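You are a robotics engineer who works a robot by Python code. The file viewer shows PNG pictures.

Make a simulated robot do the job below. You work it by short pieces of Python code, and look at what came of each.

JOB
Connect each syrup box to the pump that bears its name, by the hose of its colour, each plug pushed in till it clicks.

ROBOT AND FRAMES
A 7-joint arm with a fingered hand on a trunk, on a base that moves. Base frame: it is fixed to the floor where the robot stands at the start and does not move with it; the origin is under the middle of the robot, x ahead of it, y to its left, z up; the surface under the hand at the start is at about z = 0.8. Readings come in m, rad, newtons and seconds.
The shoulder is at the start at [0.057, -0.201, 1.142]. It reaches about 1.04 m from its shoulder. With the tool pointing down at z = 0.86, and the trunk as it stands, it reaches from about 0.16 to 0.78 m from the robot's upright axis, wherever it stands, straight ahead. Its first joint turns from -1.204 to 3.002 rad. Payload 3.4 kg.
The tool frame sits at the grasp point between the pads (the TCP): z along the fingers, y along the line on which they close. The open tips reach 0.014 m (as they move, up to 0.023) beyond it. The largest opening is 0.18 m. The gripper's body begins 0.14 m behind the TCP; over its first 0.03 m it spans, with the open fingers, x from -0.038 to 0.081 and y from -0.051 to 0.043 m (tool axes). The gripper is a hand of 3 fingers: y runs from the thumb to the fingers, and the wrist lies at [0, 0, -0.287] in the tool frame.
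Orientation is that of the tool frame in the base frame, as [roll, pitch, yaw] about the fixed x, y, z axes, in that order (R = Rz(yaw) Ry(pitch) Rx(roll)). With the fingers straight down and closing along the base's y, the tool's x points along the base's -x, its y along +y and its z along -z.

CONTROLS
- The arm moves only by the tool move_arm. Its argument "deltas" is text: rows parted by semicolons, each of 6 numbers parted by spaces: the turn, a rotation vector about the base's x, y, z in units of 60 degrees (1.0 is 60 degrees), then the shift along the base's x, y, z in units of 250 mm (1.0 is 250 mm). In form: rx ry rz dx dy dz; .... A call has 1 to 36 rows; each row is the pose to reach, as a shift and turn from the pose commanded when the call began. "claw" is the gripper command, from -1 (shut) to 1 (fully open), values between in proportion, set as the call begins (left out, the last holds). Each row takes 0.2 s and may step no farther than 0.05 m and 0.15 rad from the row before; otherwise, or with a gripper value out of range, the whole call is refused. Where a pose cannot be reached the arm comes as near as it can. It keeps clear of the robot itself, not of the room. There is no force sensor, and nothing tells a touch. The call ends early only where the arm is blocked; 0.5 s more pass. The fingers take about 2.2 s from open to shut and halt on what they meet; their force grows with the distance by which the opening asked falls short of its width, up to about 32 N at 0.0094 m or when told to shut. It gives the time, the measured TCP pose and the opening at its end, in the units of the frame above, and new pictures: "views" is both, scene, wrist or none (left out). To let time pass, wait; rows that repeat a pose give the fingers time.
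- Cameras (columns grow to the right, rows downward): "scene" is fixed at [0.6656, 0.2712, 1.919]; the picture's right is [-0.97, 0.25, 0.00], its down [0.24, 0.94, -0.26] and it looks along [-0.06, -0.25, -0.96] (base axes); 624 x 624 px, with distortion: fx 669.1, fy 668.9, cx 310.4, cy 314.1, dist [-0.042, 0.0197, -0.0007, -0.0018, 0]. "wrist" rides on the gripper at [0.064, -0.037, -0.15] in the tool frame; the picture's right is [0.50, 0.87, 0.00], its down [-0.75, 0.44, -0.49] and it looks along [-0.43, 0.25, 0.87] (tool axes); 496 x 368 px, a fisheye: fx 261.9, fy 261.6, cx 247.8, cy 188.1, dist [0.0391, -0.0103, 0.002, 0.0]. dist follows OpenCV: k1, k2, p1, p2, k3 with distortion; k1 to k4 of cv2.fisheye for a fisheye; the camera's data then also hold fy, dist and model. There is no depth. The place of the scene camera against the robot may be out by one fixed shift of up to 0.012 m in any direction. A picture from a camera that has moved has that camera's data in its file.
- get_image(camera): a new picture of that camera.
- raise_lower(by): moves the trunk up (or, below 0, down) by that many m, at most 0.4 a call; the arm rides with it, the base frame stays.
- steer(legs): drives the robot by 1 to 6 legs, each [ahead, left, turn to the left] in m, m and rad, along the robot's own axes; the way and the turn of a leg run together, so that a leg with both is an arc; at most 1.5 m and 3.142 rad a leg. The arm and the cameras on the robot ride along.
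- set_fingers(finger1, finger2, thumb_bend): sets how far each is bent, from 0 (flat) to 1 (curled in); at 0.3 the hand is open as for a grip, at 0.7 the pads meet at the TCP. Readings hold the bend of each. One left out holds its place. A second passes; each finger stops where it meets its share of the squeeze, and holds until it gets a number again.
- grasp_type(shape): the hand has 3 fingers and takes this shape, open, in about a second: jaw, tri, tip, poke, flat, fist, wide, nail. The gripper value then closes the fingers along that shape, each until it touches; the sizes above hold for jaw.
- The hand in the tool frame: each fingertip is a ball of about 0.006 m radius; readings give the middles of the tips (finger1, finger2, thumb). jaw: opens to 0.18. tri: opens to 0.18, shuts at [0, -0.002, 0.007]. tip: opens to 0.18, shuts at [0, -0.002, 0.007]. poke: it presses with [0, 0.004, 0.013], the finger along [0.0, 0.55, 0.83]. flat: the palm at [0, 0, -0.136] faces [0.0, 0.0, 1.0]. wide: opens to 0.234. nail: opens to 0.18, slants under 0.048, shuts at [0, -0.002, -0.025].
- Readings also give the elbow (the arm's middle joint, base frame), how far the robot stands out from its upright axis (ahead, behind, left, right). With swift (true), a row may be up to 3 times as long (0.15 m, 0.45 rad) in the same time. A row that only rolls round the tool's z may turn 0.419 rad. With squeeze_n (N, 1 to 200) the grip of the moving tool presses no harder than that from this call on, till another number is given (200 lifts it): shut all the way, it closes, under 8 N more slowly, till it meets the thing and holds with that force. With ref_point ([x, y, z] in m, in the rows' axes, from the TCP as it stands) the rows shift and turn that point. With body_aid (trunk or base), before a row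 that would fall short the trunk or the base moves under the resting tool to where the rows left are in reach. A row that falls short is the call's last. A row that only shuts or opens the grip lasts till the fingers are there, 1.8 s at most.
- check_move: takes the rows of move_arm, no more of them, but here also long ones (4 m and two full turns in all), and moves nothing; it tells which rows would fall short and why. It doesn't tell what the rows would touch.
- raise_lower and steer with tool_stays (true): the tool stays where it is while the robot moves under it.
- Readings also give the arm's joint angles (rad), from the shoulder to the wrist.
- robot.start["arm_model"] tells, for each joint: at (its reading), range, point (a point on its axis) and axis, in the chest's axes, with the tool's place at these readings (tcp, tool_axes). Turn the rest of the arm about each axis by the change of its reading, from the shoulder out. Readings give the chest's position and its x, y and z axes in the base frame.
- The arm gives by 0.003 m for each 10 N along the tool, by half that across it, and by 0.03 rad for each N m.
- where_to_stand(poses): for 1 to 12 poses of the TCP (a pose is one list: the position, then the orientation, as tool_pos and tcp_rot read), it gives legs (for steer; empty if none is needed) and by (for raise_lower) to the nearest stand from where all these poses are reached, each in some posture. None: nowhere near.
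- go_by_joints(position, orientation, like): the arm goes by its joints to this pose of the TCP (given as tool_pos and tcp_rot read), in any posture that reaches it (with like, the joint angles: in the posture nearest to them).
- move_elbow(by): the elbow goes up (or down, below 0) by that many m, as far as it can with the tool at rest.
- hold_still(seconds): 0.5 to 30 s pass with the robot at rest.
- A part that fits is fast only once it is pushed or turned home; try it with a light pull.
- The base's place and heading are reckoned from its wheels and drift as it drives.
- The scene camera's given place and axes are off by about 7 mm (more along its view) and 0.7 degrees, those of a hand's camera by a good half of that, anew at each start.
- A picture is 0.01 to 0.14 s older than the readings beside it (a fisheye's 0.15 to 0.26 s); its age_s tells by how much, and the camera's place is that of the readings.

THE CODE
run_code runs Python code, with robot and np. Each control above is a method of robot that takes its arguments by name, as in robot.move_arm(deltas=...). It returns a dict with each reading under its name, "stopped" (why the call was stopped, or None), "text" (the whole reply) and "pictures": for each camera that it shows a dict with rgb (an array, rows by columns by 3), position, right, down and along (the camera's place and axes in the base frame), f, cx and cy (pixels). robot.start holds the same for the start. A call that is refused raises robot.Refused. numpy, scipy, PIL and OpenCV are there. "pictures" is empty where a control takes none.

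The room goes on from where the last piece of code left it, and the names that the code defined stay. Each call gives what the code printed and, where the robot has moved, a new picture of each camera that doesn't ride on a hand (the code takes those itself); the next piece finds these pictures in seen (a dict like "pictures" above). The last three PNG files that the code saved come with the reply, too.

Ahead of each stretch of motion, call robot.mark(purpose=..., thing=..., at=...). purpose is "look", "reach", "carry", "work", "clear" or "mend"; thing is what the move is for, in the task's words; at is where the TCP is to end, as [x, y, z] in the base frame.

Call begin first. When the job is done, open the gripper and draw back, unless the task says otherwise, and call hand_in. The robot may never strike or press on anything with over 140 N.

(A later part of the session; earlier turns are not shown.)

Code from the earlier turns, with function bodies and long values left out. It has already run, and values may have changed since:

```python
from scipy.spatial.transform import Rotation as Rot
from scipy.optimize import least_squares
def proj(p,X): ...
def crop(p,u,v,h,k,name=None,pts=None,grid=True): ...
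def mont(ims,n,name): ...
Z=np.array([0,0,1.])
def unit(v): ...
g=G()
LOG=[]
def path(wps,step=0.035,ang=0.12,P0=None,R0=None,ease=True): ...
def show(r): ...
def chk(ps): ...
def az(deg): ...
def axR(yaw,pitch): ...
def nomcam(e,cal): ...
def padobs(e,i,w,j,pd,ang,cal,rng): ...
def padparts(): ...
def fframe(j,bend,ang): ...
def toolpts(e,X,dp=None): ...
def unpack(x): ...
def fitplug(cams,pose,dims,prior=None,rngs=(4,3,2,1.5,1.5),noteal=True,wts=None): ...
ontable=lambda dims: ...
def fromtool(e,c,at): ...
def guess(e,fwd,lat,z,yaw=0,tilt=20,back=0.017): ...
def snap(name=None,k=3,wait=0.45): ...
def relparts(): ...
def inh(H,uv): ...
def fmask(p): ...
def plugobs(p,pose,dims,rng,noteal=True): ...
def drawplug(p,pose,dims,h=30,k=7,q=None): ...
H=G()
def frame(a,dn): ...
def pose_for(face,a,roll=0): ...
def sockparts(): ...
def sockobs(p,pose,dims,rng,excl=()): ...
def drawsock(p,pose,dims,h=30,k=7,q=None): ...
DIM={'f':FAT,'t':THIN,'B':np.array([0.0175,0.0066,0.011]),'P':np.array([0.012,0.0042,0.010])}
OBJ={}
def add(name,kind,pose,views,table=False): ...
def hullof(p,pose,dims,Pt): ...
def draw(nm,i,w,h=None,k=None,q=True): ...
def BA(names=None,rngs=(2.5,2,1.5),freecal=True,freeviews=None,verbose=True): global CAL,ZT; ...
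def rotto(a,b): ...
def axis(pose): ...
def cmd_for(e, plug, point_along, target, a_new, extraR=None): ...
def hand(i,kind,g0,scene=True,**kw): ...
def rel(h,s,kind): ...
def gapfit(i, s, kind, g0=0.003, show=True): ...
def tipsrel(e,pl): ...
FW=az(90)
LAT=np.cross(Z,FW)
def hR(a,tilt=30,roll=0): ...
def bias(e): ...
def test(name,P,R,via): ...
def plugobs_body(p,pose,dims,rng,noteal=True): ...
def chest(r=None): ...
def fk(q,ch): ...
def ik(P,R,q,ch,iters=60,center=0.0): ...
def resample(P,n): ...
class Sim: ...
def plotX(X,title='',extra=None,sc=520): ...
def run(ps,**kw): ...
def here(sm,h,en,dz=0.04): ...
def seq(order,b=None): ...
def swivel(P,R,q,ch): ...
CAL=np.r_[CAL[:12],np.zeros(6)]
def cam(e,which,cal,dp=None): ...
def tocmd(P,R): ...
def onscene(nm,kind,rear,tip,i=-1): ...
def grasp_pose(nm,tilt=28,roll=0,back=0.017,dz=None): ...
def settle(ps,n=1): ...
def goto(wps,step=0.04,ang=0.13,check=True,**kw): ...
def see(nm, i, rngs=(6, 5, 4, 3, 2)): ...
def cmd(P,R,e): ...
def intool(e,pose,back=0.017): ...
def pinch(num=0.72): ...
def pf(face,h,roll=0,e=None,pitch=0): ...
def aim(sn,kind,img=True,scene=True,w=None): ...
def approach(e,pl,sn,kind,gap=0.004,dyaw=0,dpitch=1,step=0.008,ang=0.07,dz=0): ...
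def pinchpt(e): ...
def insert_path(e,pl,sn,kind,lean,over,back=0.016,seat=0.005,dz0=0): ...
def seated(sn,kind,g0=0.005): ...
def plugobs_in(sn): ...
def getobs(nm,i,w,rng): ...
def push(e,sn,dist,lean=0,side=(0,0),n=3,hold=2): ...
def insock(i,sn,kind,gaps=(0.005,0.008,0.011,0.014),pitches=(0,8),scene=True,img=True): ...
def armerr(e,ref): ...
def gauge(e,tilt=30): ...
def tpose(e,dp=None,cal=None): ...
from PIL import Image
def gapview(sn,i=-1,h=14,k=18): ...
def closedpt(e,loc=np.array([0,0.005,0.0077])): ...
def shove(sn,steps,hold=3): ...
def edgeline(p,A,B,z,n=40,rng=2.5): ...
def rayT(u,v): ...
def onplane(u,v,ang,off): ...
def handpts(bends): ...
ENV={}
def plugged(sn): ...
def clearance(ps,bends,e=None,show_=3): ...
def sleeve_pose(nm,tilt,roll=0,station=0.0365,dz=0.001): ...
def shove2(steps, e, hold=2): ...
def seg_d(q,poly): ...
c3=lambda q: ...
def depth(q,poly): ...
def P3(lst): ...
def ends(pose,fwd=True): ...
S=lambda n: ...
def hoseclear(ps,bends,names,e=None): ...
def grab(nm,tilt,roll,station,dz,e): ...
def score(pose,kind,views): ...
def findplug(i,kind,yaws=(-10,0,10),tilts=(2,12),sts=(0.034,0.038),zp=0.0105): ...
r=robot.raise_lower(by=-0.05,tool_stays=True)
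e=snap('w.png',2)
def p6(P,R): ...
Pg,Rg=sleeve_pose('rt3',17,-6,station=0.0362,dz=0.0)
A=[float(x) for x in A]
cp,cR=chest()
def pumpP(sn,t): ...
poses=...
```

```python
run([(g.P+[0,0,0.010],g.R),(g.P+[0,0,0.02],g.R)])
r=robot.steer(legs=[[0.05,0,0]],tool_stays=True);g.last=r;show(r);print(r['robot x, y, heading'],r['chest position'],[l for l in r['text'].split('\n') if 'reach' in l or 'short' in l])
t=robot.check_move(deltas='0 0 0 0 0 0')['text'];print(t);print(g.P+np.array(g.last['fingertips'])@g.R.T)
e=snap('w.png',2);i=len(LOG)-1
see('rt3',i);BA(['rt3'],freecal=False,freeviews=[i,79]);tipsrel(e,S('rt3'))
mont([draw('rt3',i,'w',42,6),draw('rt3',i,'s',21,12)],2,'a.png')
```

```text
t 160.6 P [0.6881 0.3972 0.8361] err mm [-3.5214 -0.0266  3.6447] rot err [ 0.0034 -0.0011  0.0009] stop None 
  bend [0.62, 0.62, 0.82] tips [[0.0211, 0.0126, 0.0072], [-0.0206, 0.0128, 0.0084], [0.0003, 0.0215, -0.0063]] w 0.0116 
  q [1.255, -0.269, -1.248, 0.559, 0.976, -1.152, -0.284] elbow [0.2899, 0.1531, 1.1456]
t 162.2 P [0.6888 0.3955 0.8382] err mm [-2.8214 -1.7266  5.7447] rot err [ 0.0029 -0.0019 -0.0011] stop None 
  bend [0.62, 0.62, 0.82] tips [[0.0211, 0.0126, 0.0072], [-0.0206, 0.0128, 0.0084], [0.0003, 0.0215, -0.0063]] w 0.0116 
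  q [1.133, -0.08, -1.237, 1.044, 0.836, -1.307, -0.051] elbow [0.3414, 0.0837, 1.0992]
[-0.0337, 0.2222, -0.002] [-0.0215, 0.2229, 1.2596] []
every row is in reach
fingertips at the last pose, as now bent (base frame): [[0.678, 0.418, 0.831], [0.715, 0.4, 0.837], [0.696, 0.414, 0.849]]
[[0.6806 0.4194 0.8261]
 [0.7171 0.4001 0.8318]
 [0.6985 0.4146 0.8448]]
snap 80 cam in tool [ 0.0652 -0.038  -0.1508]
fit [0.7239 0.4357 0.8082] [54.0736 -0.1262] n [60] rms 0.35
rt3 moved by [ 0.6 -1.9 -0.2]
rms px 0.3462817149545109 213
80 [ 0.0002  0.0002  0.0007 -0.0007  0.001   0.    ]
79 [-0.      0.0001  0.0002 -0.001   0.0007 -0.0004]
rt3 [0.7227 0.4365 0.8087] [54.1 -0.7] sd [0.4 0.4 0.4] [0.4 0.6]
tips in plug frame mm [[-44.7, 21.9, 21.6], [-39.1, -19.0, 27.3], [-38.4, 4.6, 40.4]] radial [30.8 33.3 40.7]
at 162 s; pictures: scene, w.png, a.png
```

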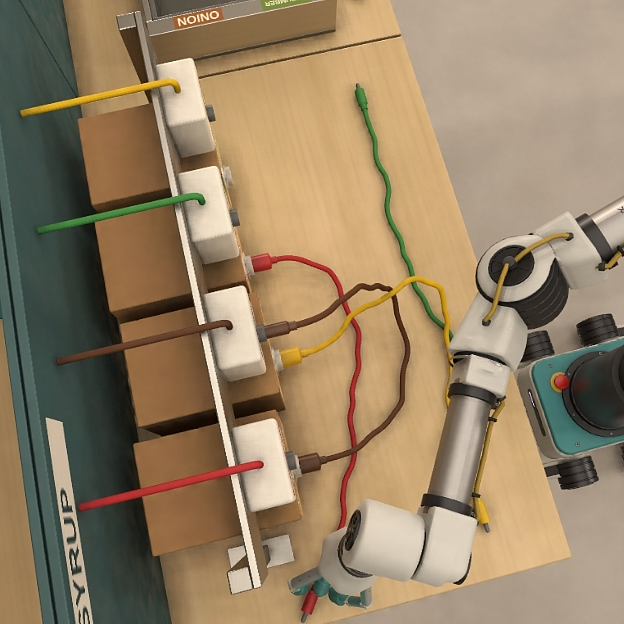

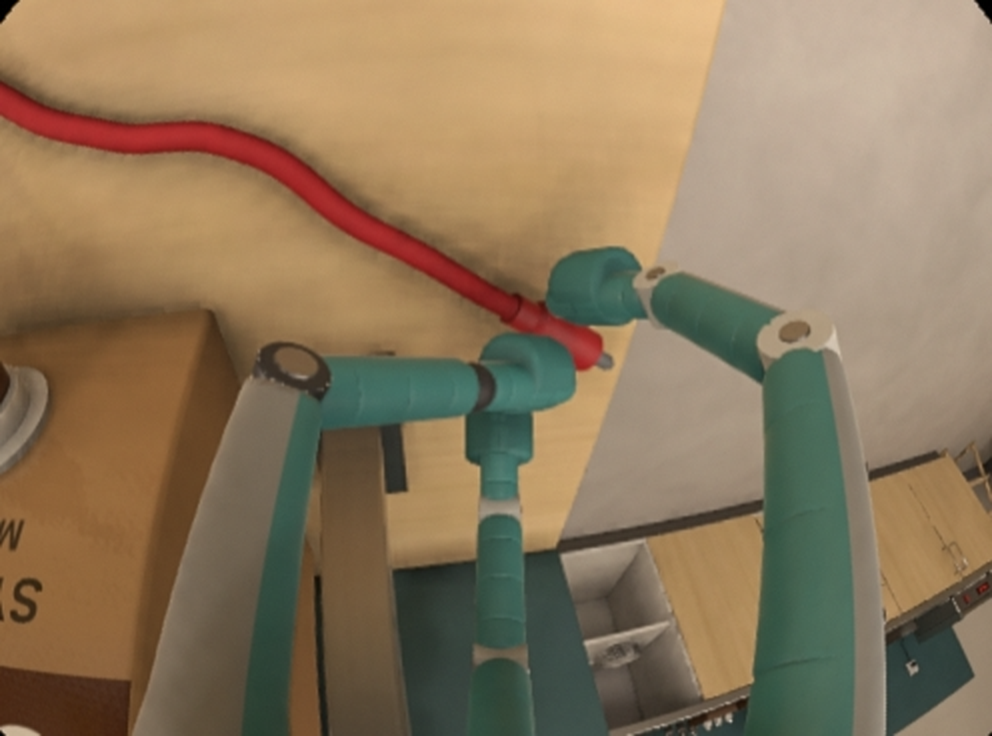

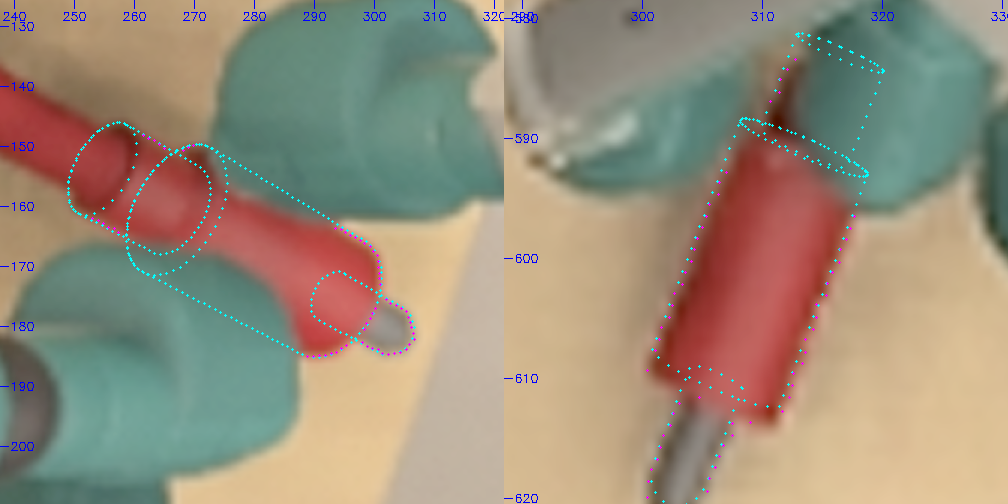

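```python
g.P=g.P+[-0.0025,-0.0008,0.005];e['cP']=g.P.copy()
ENV['rack']=([.748,-.42,.8],[.79,.353,1.17])
def grab(nm,tilt,roll,station,dz,e,num=0.70,zlim=(-0.002,0.0018)):
    k=OBJ[nm]['kind']
    Pg,Rg=sleeve_pose(nm,tilt,roll,station=station,dz=dz);Pc,Rc_=cmd(Pg,Rg,e)
    ps=settle(path([(Pc,Rc_)],0.012,0.1),2);clearance(ps,g.last['bend'],e);run(ps)
    e=snap();ps0=OBJ[nm]['pose'].copy();tipsrel(e,ps0);im0=draw(nm,len(LOG)-1,'w',42,6)
    T=((toolpts(e,[0,0.007,0.0072])-ps0[:3])@axR(*ps0[3:]))[0];print('first contact point',(T*1000).round(1))
    if abs(T[1])<0.003 and zlim[0]<T[2]<zlim[1] and -0.0395<T[0]<-0.034:
        pinch(num)
        e=snap('w.png',2);i=len(LOG)-1;findplug(i,k)
        mont([im0,draw('h%d'%i,i,'w',42,6),draw('h%d'%i,i,'s',21,12)],3,'a.png')
    else: mont([im0],1,'a.png');print('NOT CLOSED')
    return e
e=grab('rt3',17,-2,0.0362,-0.0005,e)
```

```text
clear mm [('table', np.float64(3.0), 'row', 4, 'pt', 17), ('rack', np.float64(15.2), 'row', 4, 'pt', 22), ('pumpberryP', np.float64(21.9), 'row', 4, 'pt', 57), ('boxcolaB', np.float64(23.5), 'row', 4, 'pt', 54)]
t 164.3 P [0.6966 0.4051 0.8127] err mm [ 1.2581 -0.2899 -0.4816] rot err [ 0.002  -0.0042  0.0006] stop None 
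  bend [0.62, 0.62, 0.82] tips [[0.0211, 0.0126, 0.0072], [-0.0206, 0.0128, 0.0084], [0.0003, 0.0215, -0.0063]] w 0.0116 
  q [1.166, -0.204, -1.192, 0.749, 0.927, -1.251, -0.068] elbow [0.3347, 0.1295, 1.1159]
snap 81 cam in tool [ 0.0639 -0.0368 -0.1525]
tips in plug frame mm [[-29.6, 18.6, -0.4], [-29.0, -23.1, 0.1], [-25.2, -1.6, 16.0]] radial [18.6 23.1 16.1]
first contact point [-34.9  -2.6  -1.3]
t 165.7 P [0.6972 0.4052 0.8165] err mm [ 1.8581 -0.1899  3.3184] rot err [ 0.0045 -0.0024 -0.0013] stop None 
  bend [0.68, 0.69, 0.82] tips [[0.0105, 0.0043, 0.009], [-0.0084, 0.0018, 0.0087], [0.0003, 0.0215, -0.0063]] w 0.0105 
  q [1.169, -0.202, -1.19, 0.75, 0.927, -1.251, -0.068] elbow [0.3383, 0.1288, 1.1159]
snap 82 cam in tool [ 0.0637 -0.0371 -0.1493]
score 51
tips in plug frame mm [[-34.7, 11.3, 1.8], [-36.1, -7.7, 2.0], [-22.1, 2.5, 21.7]] radial [11.5  7.9 21.9]
in tool: fwd 0.0200 lat 0.0017 z 0.0160 | yaw 3.3 tilt 16.9
at 166 s; pictures: scene, w.png, a.png
```

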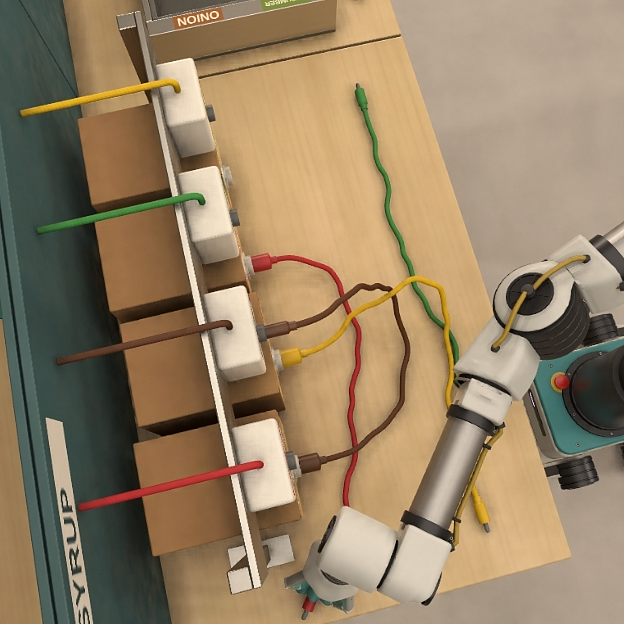

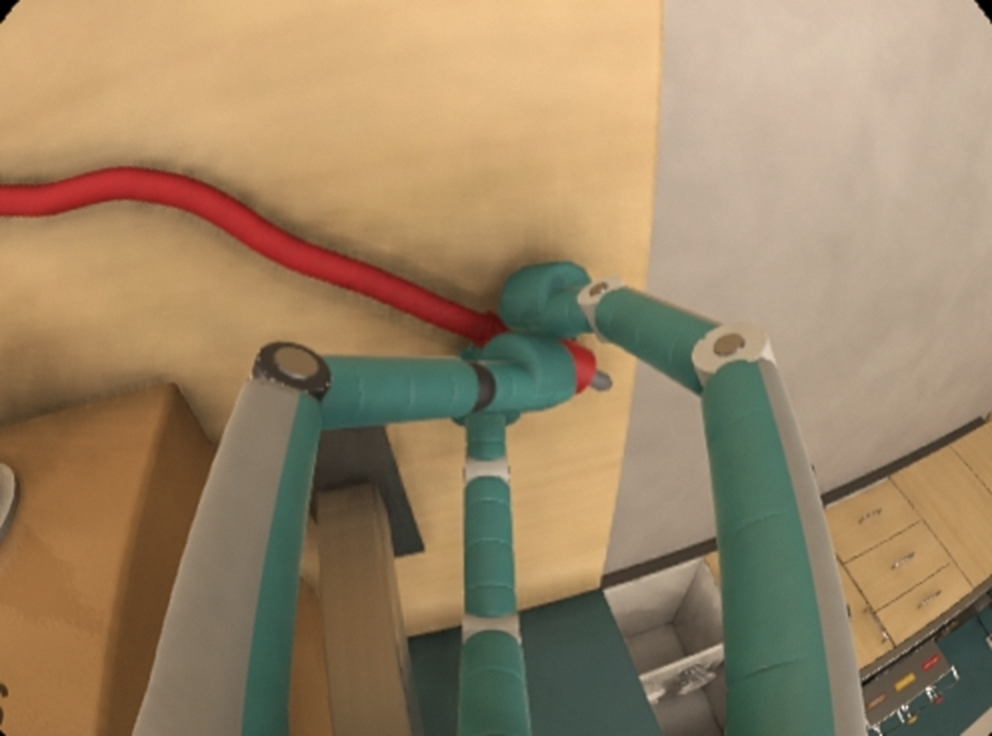

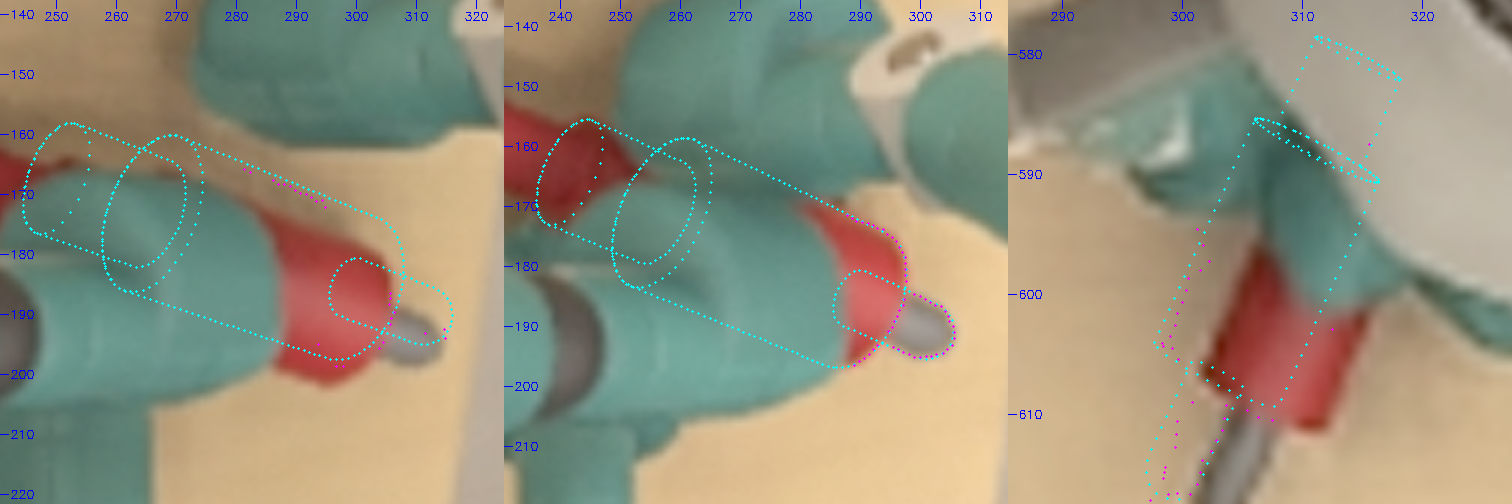

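```python
ch=chest()
for nm,q in [('80',[1.133,-0.08,-1.237,1.044,0.836,-1.307,-0.051]),('81',[1.166,-0.204,-1.192,0.749,0.927,-1.251,-0.068]),('82',[1.169,-0.202,-1.19,0.75,0.927,-1.251,-0.068])]:
    k=int(nm);E=LOG[k];print(nm,'fk',fk(q,ch)[0].round(4),'read',E['P'].round(4),'cam',(2*E['P2']-E['P']).round(4),'cmd',E['cP'].round(4))
add('tmp2','t',S('rt3'),[(81,'w')],True);pp,_=fitplug([cam(LOG[81],'w',CAL)],S('rt3')+np.r_[0.002,-0.002,0,0,0],DIM['t'],ontable(DIM['t']),rngs=(4,3,2,1.5));tipsrel(LOG[81],pp)
Image.fromarray(np.hstack([LOG[81]['w']['rgb'],LOG[82]['w']['rgb']])).resize((1984,736),Image.BICUBIC).save('b.png')
```

```text
80 fk [0.6841 0.3973 0.8407] read [0.6888 0.3955 0.8382] cam [0.6874 0.3955 0.8379] cmd [0.6891 0.3964 0.8375]
81 fk [0.6925 0.4067 0.8166] read [0.6966 0.4051 0.8127] cam [0.6965 0.4049 0.8145] cmd [0.6953 0.4054 0.8132]
82 fk [0.6946 0.4057 0.819 ] read [0.6972 0.4052 0.8165] cam [0.6983 0.4052 0.8155] cmd [0.6953 0.4054 0.8132]
fit [0.7274 0.4358 0.8082] [55.0376 -0.219 ] n [80] rms 0.38
tips in plug frame mm [[-31.4, 23.3, 0.4], [-31.5, -18.4, 0.8], [-27.2, 3.0, 16.7]] radial [23.3 18.4 16.9]
at 166 s; pictures: b.png
```

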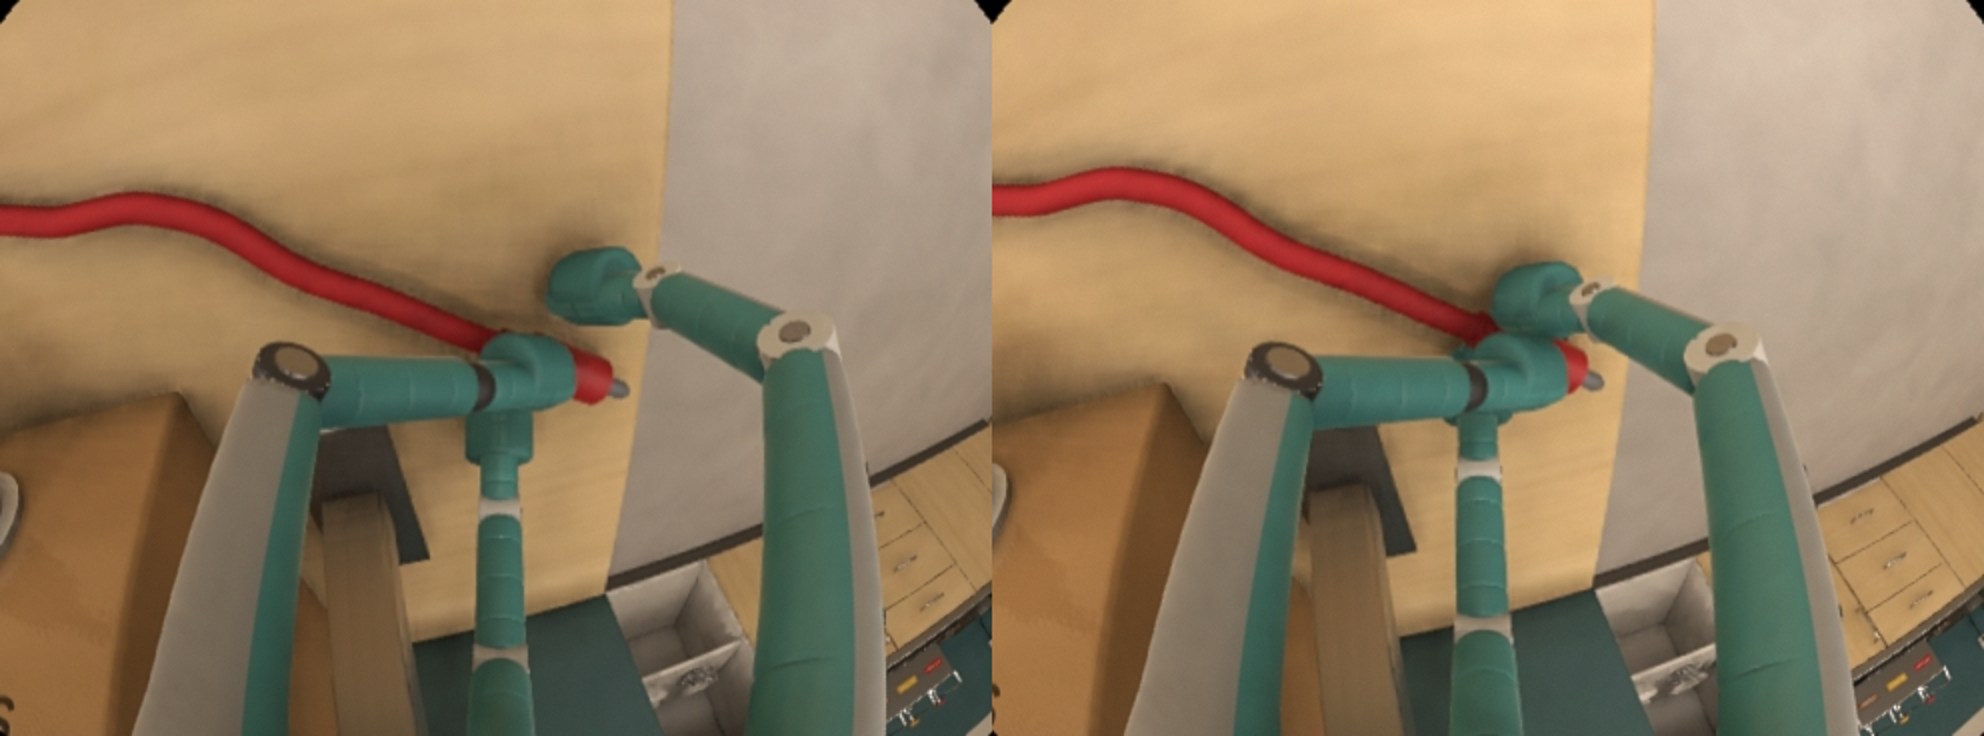

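```python
def retilt(t,st=0.0355):
    pv=H.c-H.a*st;y=np.arcsin(H.a@LAT)
    H.a=(FW*np.cos(np.radians(t))+Z*np.sin(np.radians(t)))*np.cos(y)+LAT*np.sin(y);H.c=pv+H.a*st
w0=pf((0.718,0.428,0.84),54,-2,e)
retilt(6);so=S('berryP');so[3:]=0
robot.mark(purpose='carry',thing='red hose, thin plug to BERRY pump',at=[0.617,0.227,1.061])
wps=[w0,pf((0.64,0.39,0.90),50,0,e),pf((0.59,0.31,1.0),28,0,e),pf((0.615,0.24,1.045),7,0,e),pf(so[:3]-[0.0165+0.013,0,0],0,0,e)]
ps=settle(path(wps,0.035,0.12),2);print(len(ps));clearance(ps,(0.69,0.69,0.82),e);r=chk(ps)
if 'every row' in r['text']:
    run(ps)
    e=snap('w.png',2);i=len(LOG)-1;pl=findplug(i,'t',tilts=(-4,4,12))
    mont([draw('h%d'%i,i,'w',42,6),draw('h%d'%i,i,'s',21,12),draw('berryP',i,'w',28,9)],3,'a.png')
```

```text
16
clear mm [('rack', np.float64(17.4), 'row', 0, 'pt', 22), ('pumpberryP', np.float64(19.6), 'row', 0, 'pt', 57), ('table', np.float64(20.7), 'row', 0, 'pt', 17), ('boxcolaB', np.float64(26.8), 'row', 0, 'pt', 54)]
every row is in reach
fingertips at the last pose, as now bent (base frame): [[0.616, 0.239, 1.05], [0.616, 0.22, 1.05], [0.632, 0.23, 1.067]]
t 169.6 P [0.6114 0.2266 1.0589] err mm [-0.0703 -1.2543 -0.2123] rot err [-0.0018 -0.0038  0.0035] stop None 
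  bend [0.66, 0.68, 0.82] tips [[0.012, 0.0073, 0.0106], [-0.0076, 0.0077, 0.0096], [-0.0001, 0.0208, -0.0073]] w 0.0096 
  q [1.576, 0.305, -1.339, 1.548, 1.436, -1.766, 1.154] elbow [0.3683, -0.0621, 1.2596]
snap 83 cam in tool [ 0.0635 -0.0368 -0.1498]
score 72
tips in plug frame mm [[-37.3, 10.1, 1.1], [-37.2, -9.5, 2.3], [-24.5, -1.9, 19.6]] radial [10.2  9.8 19.6]
in tool: fwd 0.0277 lat -0.0021 z 0.0125 | yaw -0.7 tilt 1.9
at 170 s; pictures: scene, w.png, a.png
```

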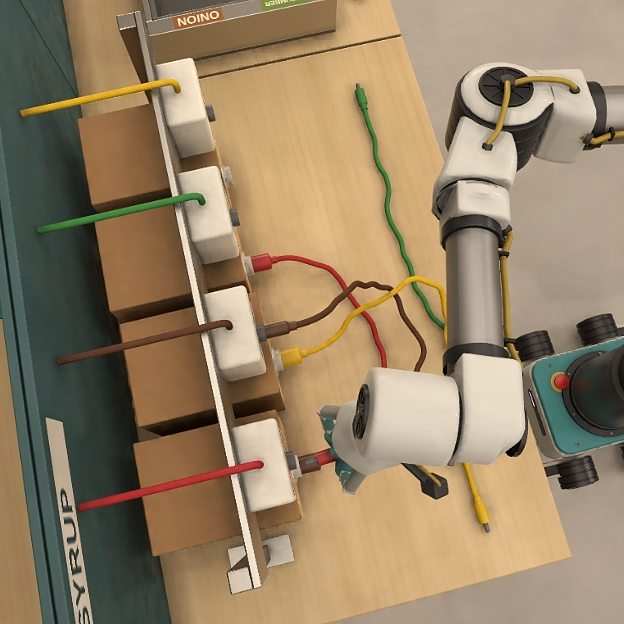

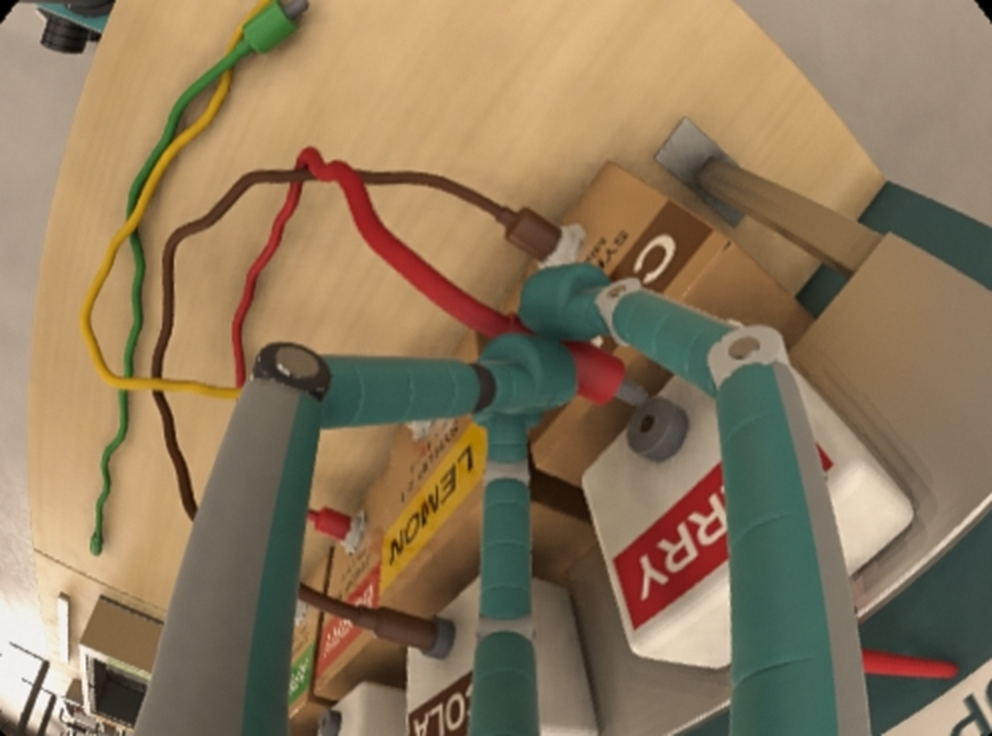

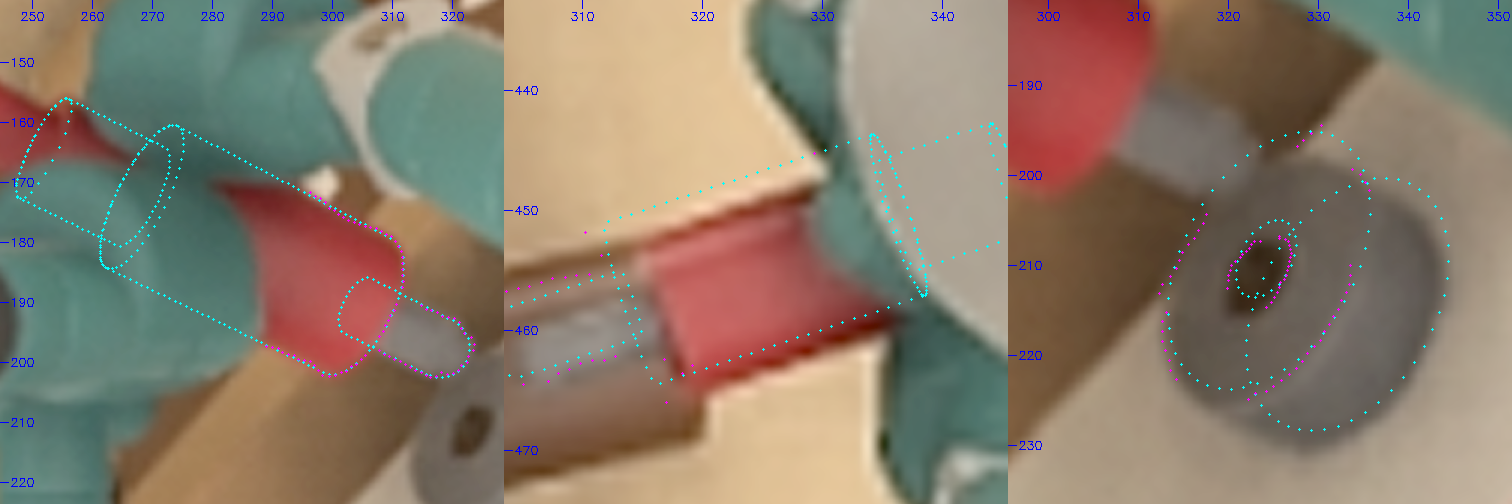

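```python
for sn,k in [('colaB','f'),('lemonB','f'),('berryB','f'),('colaP','t')]:
    add('in_'+sn,k,np.r_[S(sn)[:3]-[0.0003,0,0],0,0],[]);OBJ['in_'+sn]['nopin']=True
def locate(i,names,rngs=(5,4,3,2,1.5),sp=0.003,sr=0.004):
    e=LOG[i];e.setdefault('dp',np.zeros(6))
    for rng in rngs:
        O=[(nm,getobs(nm,i,'w',rng)) for nm in names];O=[o for o in O if len(o[1][0])>2]
        def f(dp):
            p=cam(e,'w',CAL,dp);rs=np.concatenate([((proj(p,(A@DIM[OBJ[nm]['kind']])@axR(*S(nm)[3:]).T+S(nm)[:3])-q)*n).sum(1)/0.6 for nm,(A,n,q) in O])
            return np.r_[np.sign(rs)*np.sqrt(0.5*np.log1p(rs**2)),dp[:3]/sr,dp[3:]/sp]
        e['dp']=least_squares(f,e['dp'],x_scale=0.001).x
    print('dp',np.degrees(e['dp'][:3]).round(2),(e['dp'][3:]*1000).round(1),[(nm,len(o[0])) for nm,o in O])
locate(83,['berryP','in_colaB','in_colaP','in_berryB'])
mont([draw(n,83,'w',24,8) for n in ['berryP','in_colaB','in_colaP','in_berryB']],4,'a.png')
```

```text
dp [-0.16  0.34  0.02] [ 0.1  1.5 -0.5] [('berryP', 110), ('in_colaB', 77), ('in_colaP', 70), ('in_berryB', 52)]
at 170 s; pictures: a.png
```

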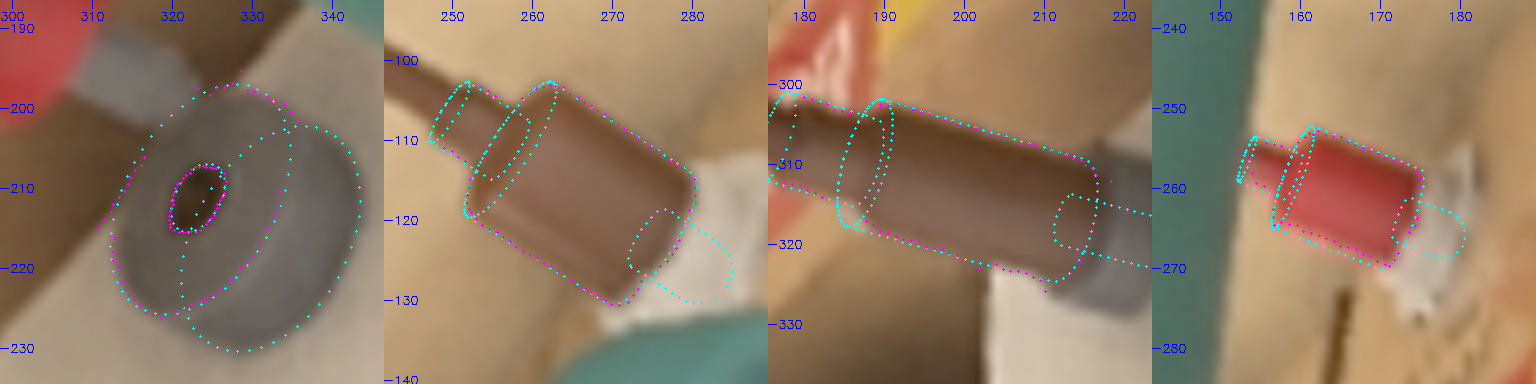

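```python
def stereo(i,kind,sn,pl0,ds=(-0.003,0,0.003,0.006)):
    e=LOG[i];nm='h%d'%i;c=cam(e,'w',CAL)['position'];best=None;out=[]
    for d in ds:
        g0=pl0.copy();g0[:3]+=unit(c-pl0[:3])*d
        add(nm,kind,g0,[(i,'w'),(i,'s')]);BA([nm],rngs=(2.5,2,1.5),freecal=False,freeviews=[],verbose=False)
        pp=S(nm).copy();sc=score(pp,kind,[(i,'w'),(i,'s')]);out.append((round(sc),round((pp[2]-S(sn)[2])*1000,1)))
        if best is None or sc>best[0]:best=(sc,pp)
    print(out);OBJ[nm]['pose']=best[1];rel(nm,sn,kind);tipsrel(e,best[1]);H.c,H.a=intool(e,best[1])
    mont([draw(nm,i,'w',42,6),draw(nm,i,'s',21,12),draw(sn,i,'s',21,12),draw(sn,i,'w',28,9)],2,'a.png');return best[1]
pl=stereo(83,'t','berryP',fromtool(e,H.c,H.a))
```

```text
[(112, np.float64(1.2)), (112, np.float64(1.4)), (112, np.float64(1.4)), (112, np.float64(1.3))]
face [-27.    7.2   1.4] pin ball [-14.3   8.1   1.9] tip gap 10.7 yaw,pitch [4.3 2.4]
tips in plug frame mm [[-35.0, 8.7, -3.3], [-34.8, -10.9, -2.0], [-22.6, -3.3, 15.5]] radial [ 9.3 11.1 15.8]
in tool: fwd 0.0255 lat -0.0034 z 0.0084 | yaw -0.6 tilt 3.2
at 170 s; pictures: a.png
```

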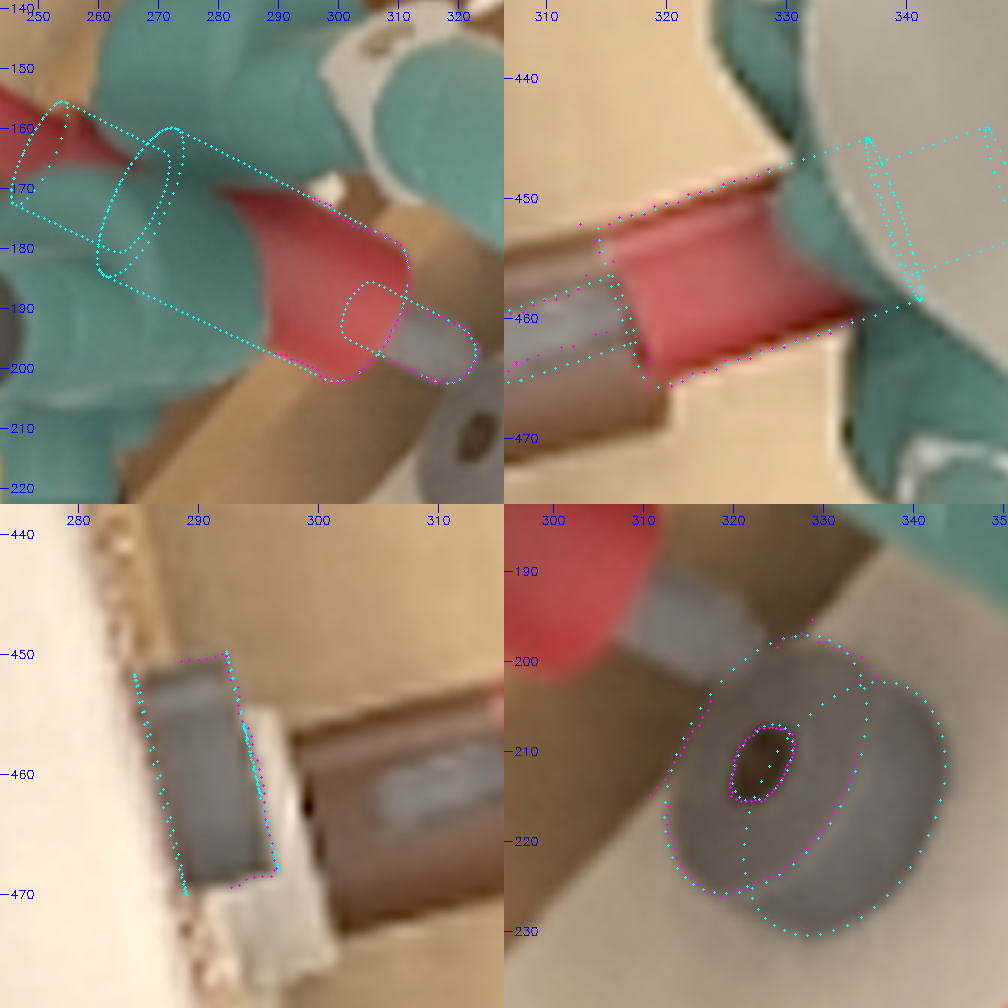

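```python
approach(e,pl,'berryP','t',gap=0.003,dpitch=1.0,step=0.006,dz=0.0007)
e=snap('w.png',2);i=len(LOG)-1;e['dp']=LOG[83]['dp'].copy()
add('h%d'%i,'t',fromtool(e,H.c,H.a),[(i,'w')])
locate(i,['berryP','in_colaB','in_colaP','in_berryB'],rngs=(3,2,1.5))
pl=stereo(i,'t','berryP',fromtool(e,H.c,H.a),ds=(-0.003,0,0.003))
```

```text
t 171.2 P [0.6198 0.2241 1.059 ] err mm [ 0.9105  0.2115 -0.2473] rot err [ 0.0011 -0.0005 -0.0009] stop None 
  bend [0.66, 0.68, 0.82] tips [[0.012, 0.0073, 0.0106], [-0.0076, 0.0077, 0.0096], [-0.0001, 0.0208, -0.0073]] w 0.0096 
  q [1.58, 0.284, -1.333, 1.48, 1.449, -1.78, 1.19] elbow [0.3731, -0.0545, 1.2628]
snap 84 cam in tool [ 0.0616 -0.0379 -0.1492]
dp [-0.14  0.11 -0.07] [ 0.2  1.9 -0.7] [('berryP', 94), ('in_colaB', 78), ('in_colaP', 79), ('in_berryB', 52)]
[(123, np.float64(-0.2)), (122, np.float64(-0.3)), (123, np.float64(-0.2))]
face [-18.8   0.3  -0.2] pin ball [-6.   0.2  0. ] tip gap 2.4 yaw,pitch [-0.4  1.2]
tips in plug frame mm [[-35.2, 8.8, -3.0], [-35.0, -10.8, -1.8], [-22.8, -3.3, 15.7]] radial [ 9.3 11.  16. ]
in tool: fwd 0.0257 lat -0.0034 z 0.0087 | yaw -0.6 tilt 3.1
at 171 s; pictures: scene, w.png, a.png
```

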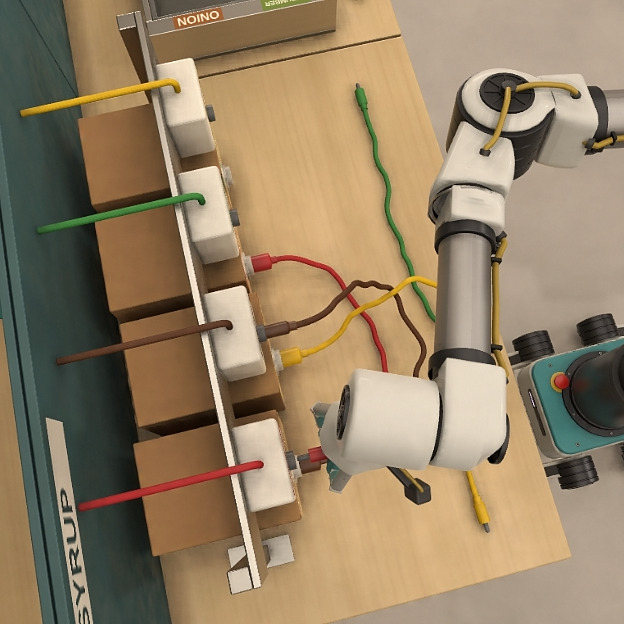

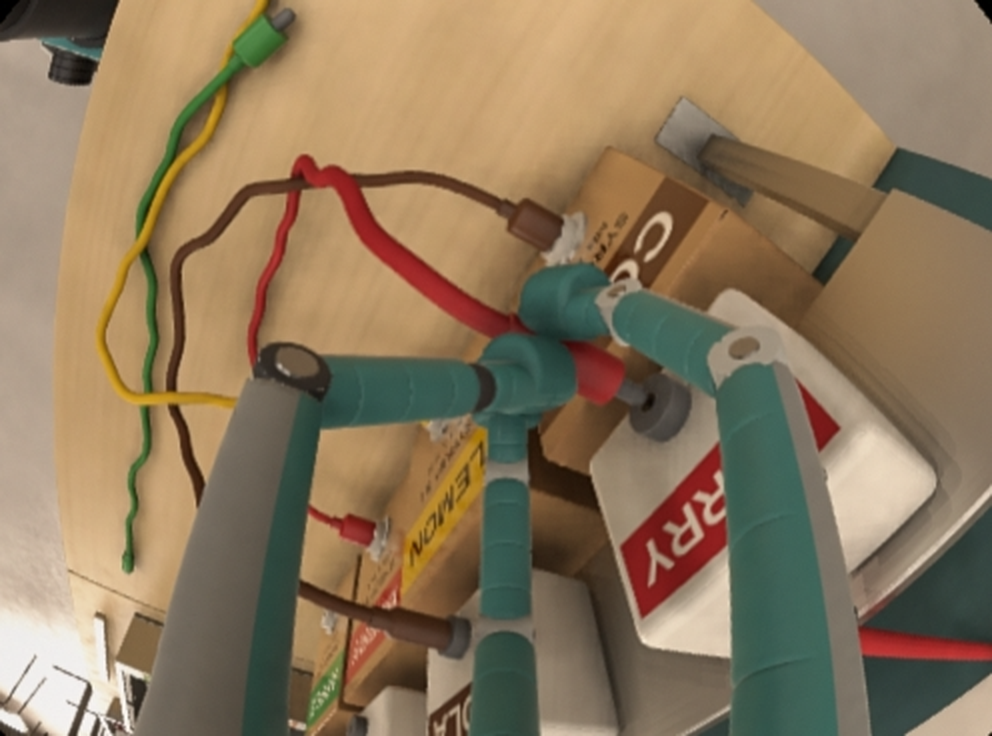

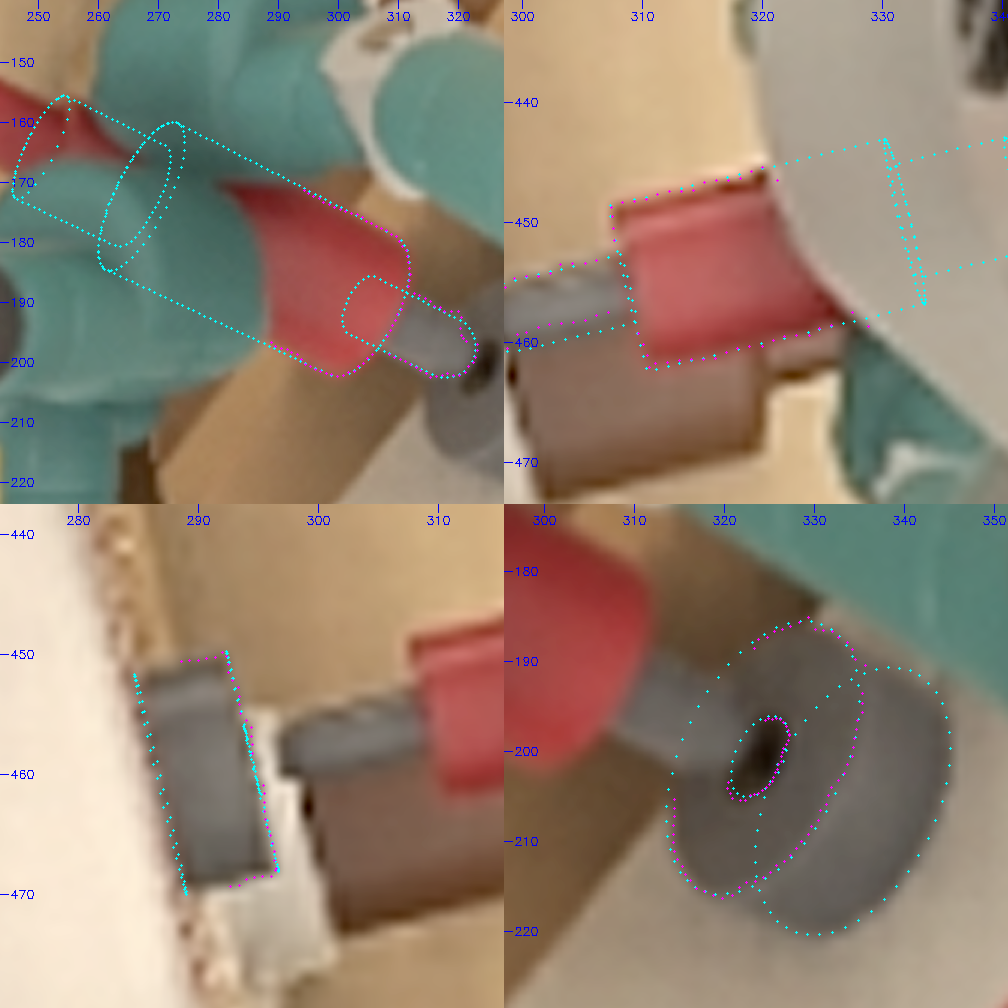

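```python
robot.mark(purpose='work',thing='red hose, thin plug into BERRY pump',at=[0.65,0.224,1.06])
eref=len(LOG)-1;so=S('berryP');dp0=e['dp'].copy()
shove2([(2.5,0,0.3),(5.5,0,0.4),(9,0,0.5)],e,2)
e=snap('w.png',2);i=len(LOG)-1;e['dp']=dp0.copy()
def inhand_shift(i,j,kind):
    # how far the plug has shifted in the hand between views j and i
    c0,a0=H.c.copy(),H.a.copy();e=LOG[i];P,R=tpose(e)
    pr=lambda x:np.r_[(((x[:3]-P)@R)[2]-c0[2])/0.001]
    pp,_=fitplug([cam(e,'w',CAL)],fromtool(e,c0,a0),DIM[kind],prior=pr,rngs=(4,3,2,1.5));c,a=intool(e,pp);print('shift in tool mm',((c-c0)*1000).round(1));return pp
pp=inhand_shift(i,eref,'t');gapview('berryP');print(armerr(e,eref),((pinchpt(e)-so[:3])*1000).round(1),((pinchpt(LOG[eref])-so[:3])*1000).round(1))
```

```text
t 172.3 P [0.6265 0.2251 1.0593] err mm [-1.3895  1.2115 -0.4473] rot err [-0.0008  0.0006 -0.0009] stop None 
  bend [0.66, 0.68, 0.82] tips [[0.012, 0.0073, 0.0106], [-0.0075, 0.0075, 0.0086], [-0.0001, 0.0208, -0.0073]] w 0.0097 
  q [1.583, 0.265, -1.335, 1.436, 1.445, -1.778, 1.166] elbow [0.3741, -0.0503, 1.265]
snap 85 cam in tool [ 0.0629 -0.0361 -0.1506]
fit [0.6746 0.2225 1.0511] [1.1351 9.569 ] n [82] rms 0.78
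in tool: fwd 0.0268 lat -0.0017 z 0.0116 | yaw -2.0 tilt -5.4
shift in tool mm [-1.3  1.   0.4]
[-1.4  1.8  0.5] [-46.4   1.3  -1.9] [-53.8  -0.5  -3.3]
at 172 s; pictures: scene, w.png, a.png
```

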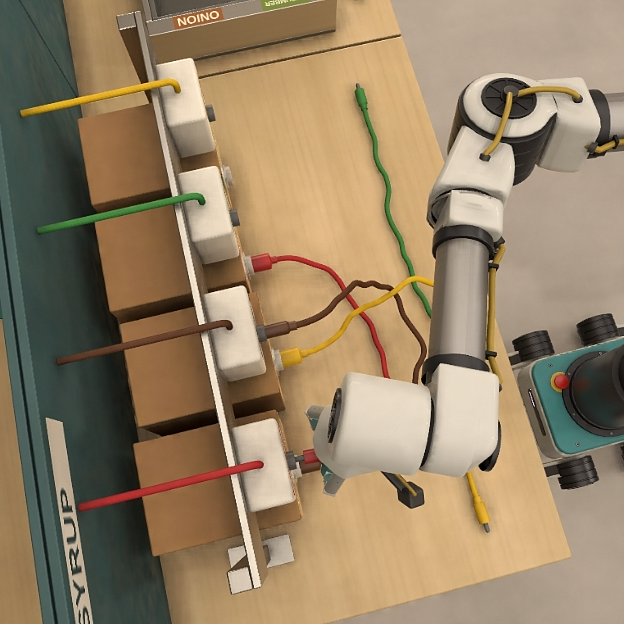

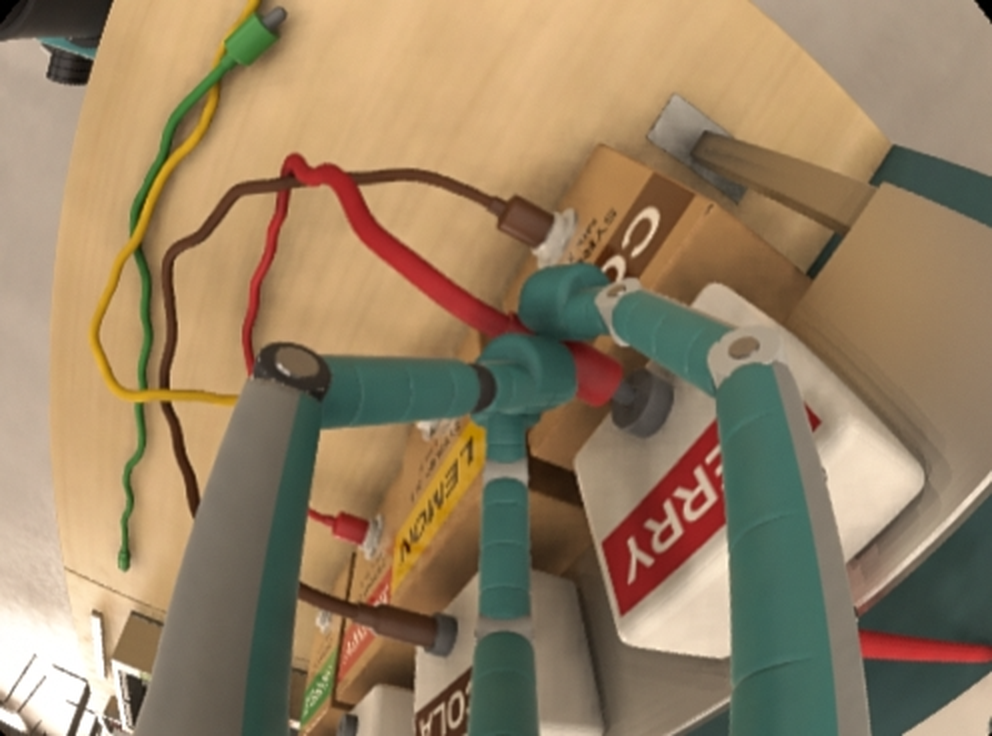

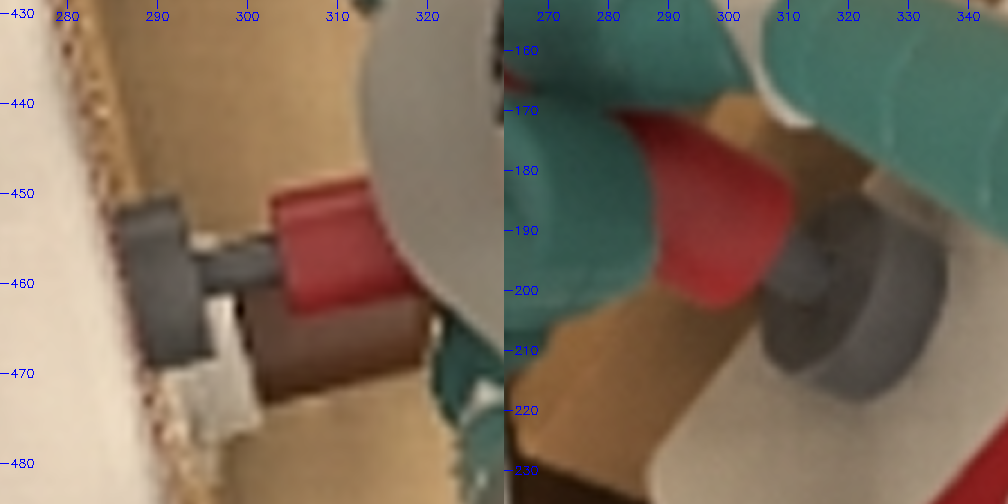

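```python
SH=np.array([0.0001,0.0017,-0.0006])
def shift_e(e):
    e['P']=e['P']+SH;e['w']=dict(e['w']);e['w']['position']=np.array(e['w']['position'])+SH;e.pop('P2',None)
    if 'dp' in e:e['dp']=e['dp']-np.r_[0,0,0,SH]
for k in (83,84,85): shift_e(LOG[k])
snap0=snap
def snap(name=None,k=3,wait=0.45):
    e=snap0(name,k,wait);shift_e(e);return e
pl=insock(85,'berryP','t',gaps=(0.011,0.013),pitches=(-3,0,3));print(((pinchpt(e)-so[:3])*1000).round(1),(e['dp'][3:]*1000).round(1))
```

```text
score 94
face [-12.    0.5   0. ] pin ball [ 0.8 -0.   0. ] tip gap -4.4 yaw,pitch [-2.4 -0.1]
tips in plug frame mm [[-35.3, 8.9, -3.1], [-34.7, -10.5, -0.9], [-22.9, -2.7, 15.9]] radial [ 9.4 10.6 16.1]
in tool: fwd 0.0255 lat -0.0026 z 0.0090 | yaw 1.5 tilt 4.4
[-47.    1.2  -1.9] [-0.5  0.  -0.2]
at 172 s; pictures: a.png
```

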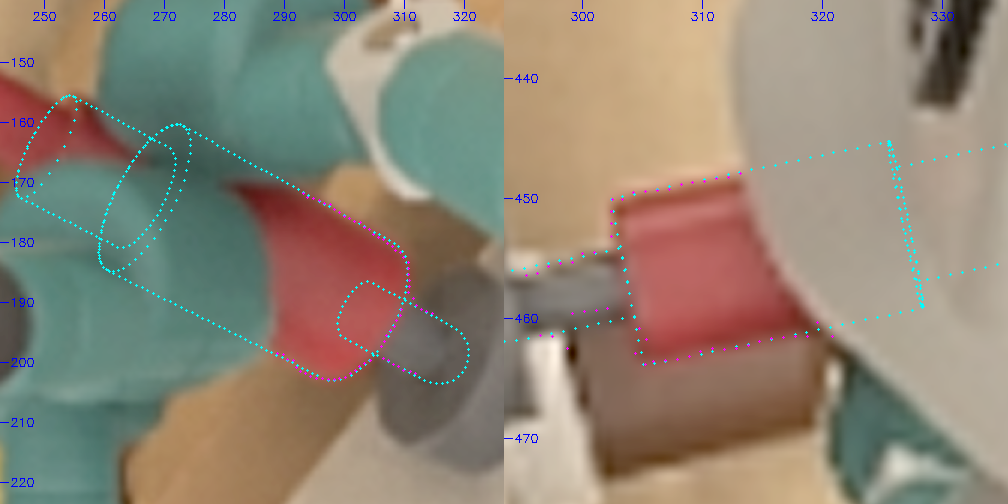

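```python
shove2([(2,-1.3,0,0),(5,-1.7,0.1,1),(9,-1.9,0.3,2),(13,-2.1,0.6,3),(17,-2.3,0.9,4),(21,-2.5,1.2,4),(24,-2.6,1.5,4),(26,-2.7,1.7,4)],e,3)
e=snap('w.png',2);i=len(LOG)-1;gapview('berryP');print(armerr(e,eref),((pinchpt(e)-so[:3])*1000).round(1))
```

```text
t 174.6 P [0.6465 0.2223 1.0594] err mm [-6.779   1.1115 -1.4578] rot err [-0.0029  0.0094  0.0045] stop None 
  bend [0.68, 0.7, 0.82] tips [[0.0113, -0.0011, 0.0087], [-0.0062, 0.0005, 0.0067], [0.0003, 0.0214, -0.0065]] w 0.0145 
  q [1.595, 0.265, -1.365, 1.417, 1.401, -1.726, 1.138] elbow [0.3737, -0.0475, 1.2639]
snap 86 cam in tool [ 0.0623 -0.0363 -0.1512]
[-7.   1.3 -0.1] [-33.9  -1.4   0. ]
at 175 s; pictures: scene, w.png, a.png
```

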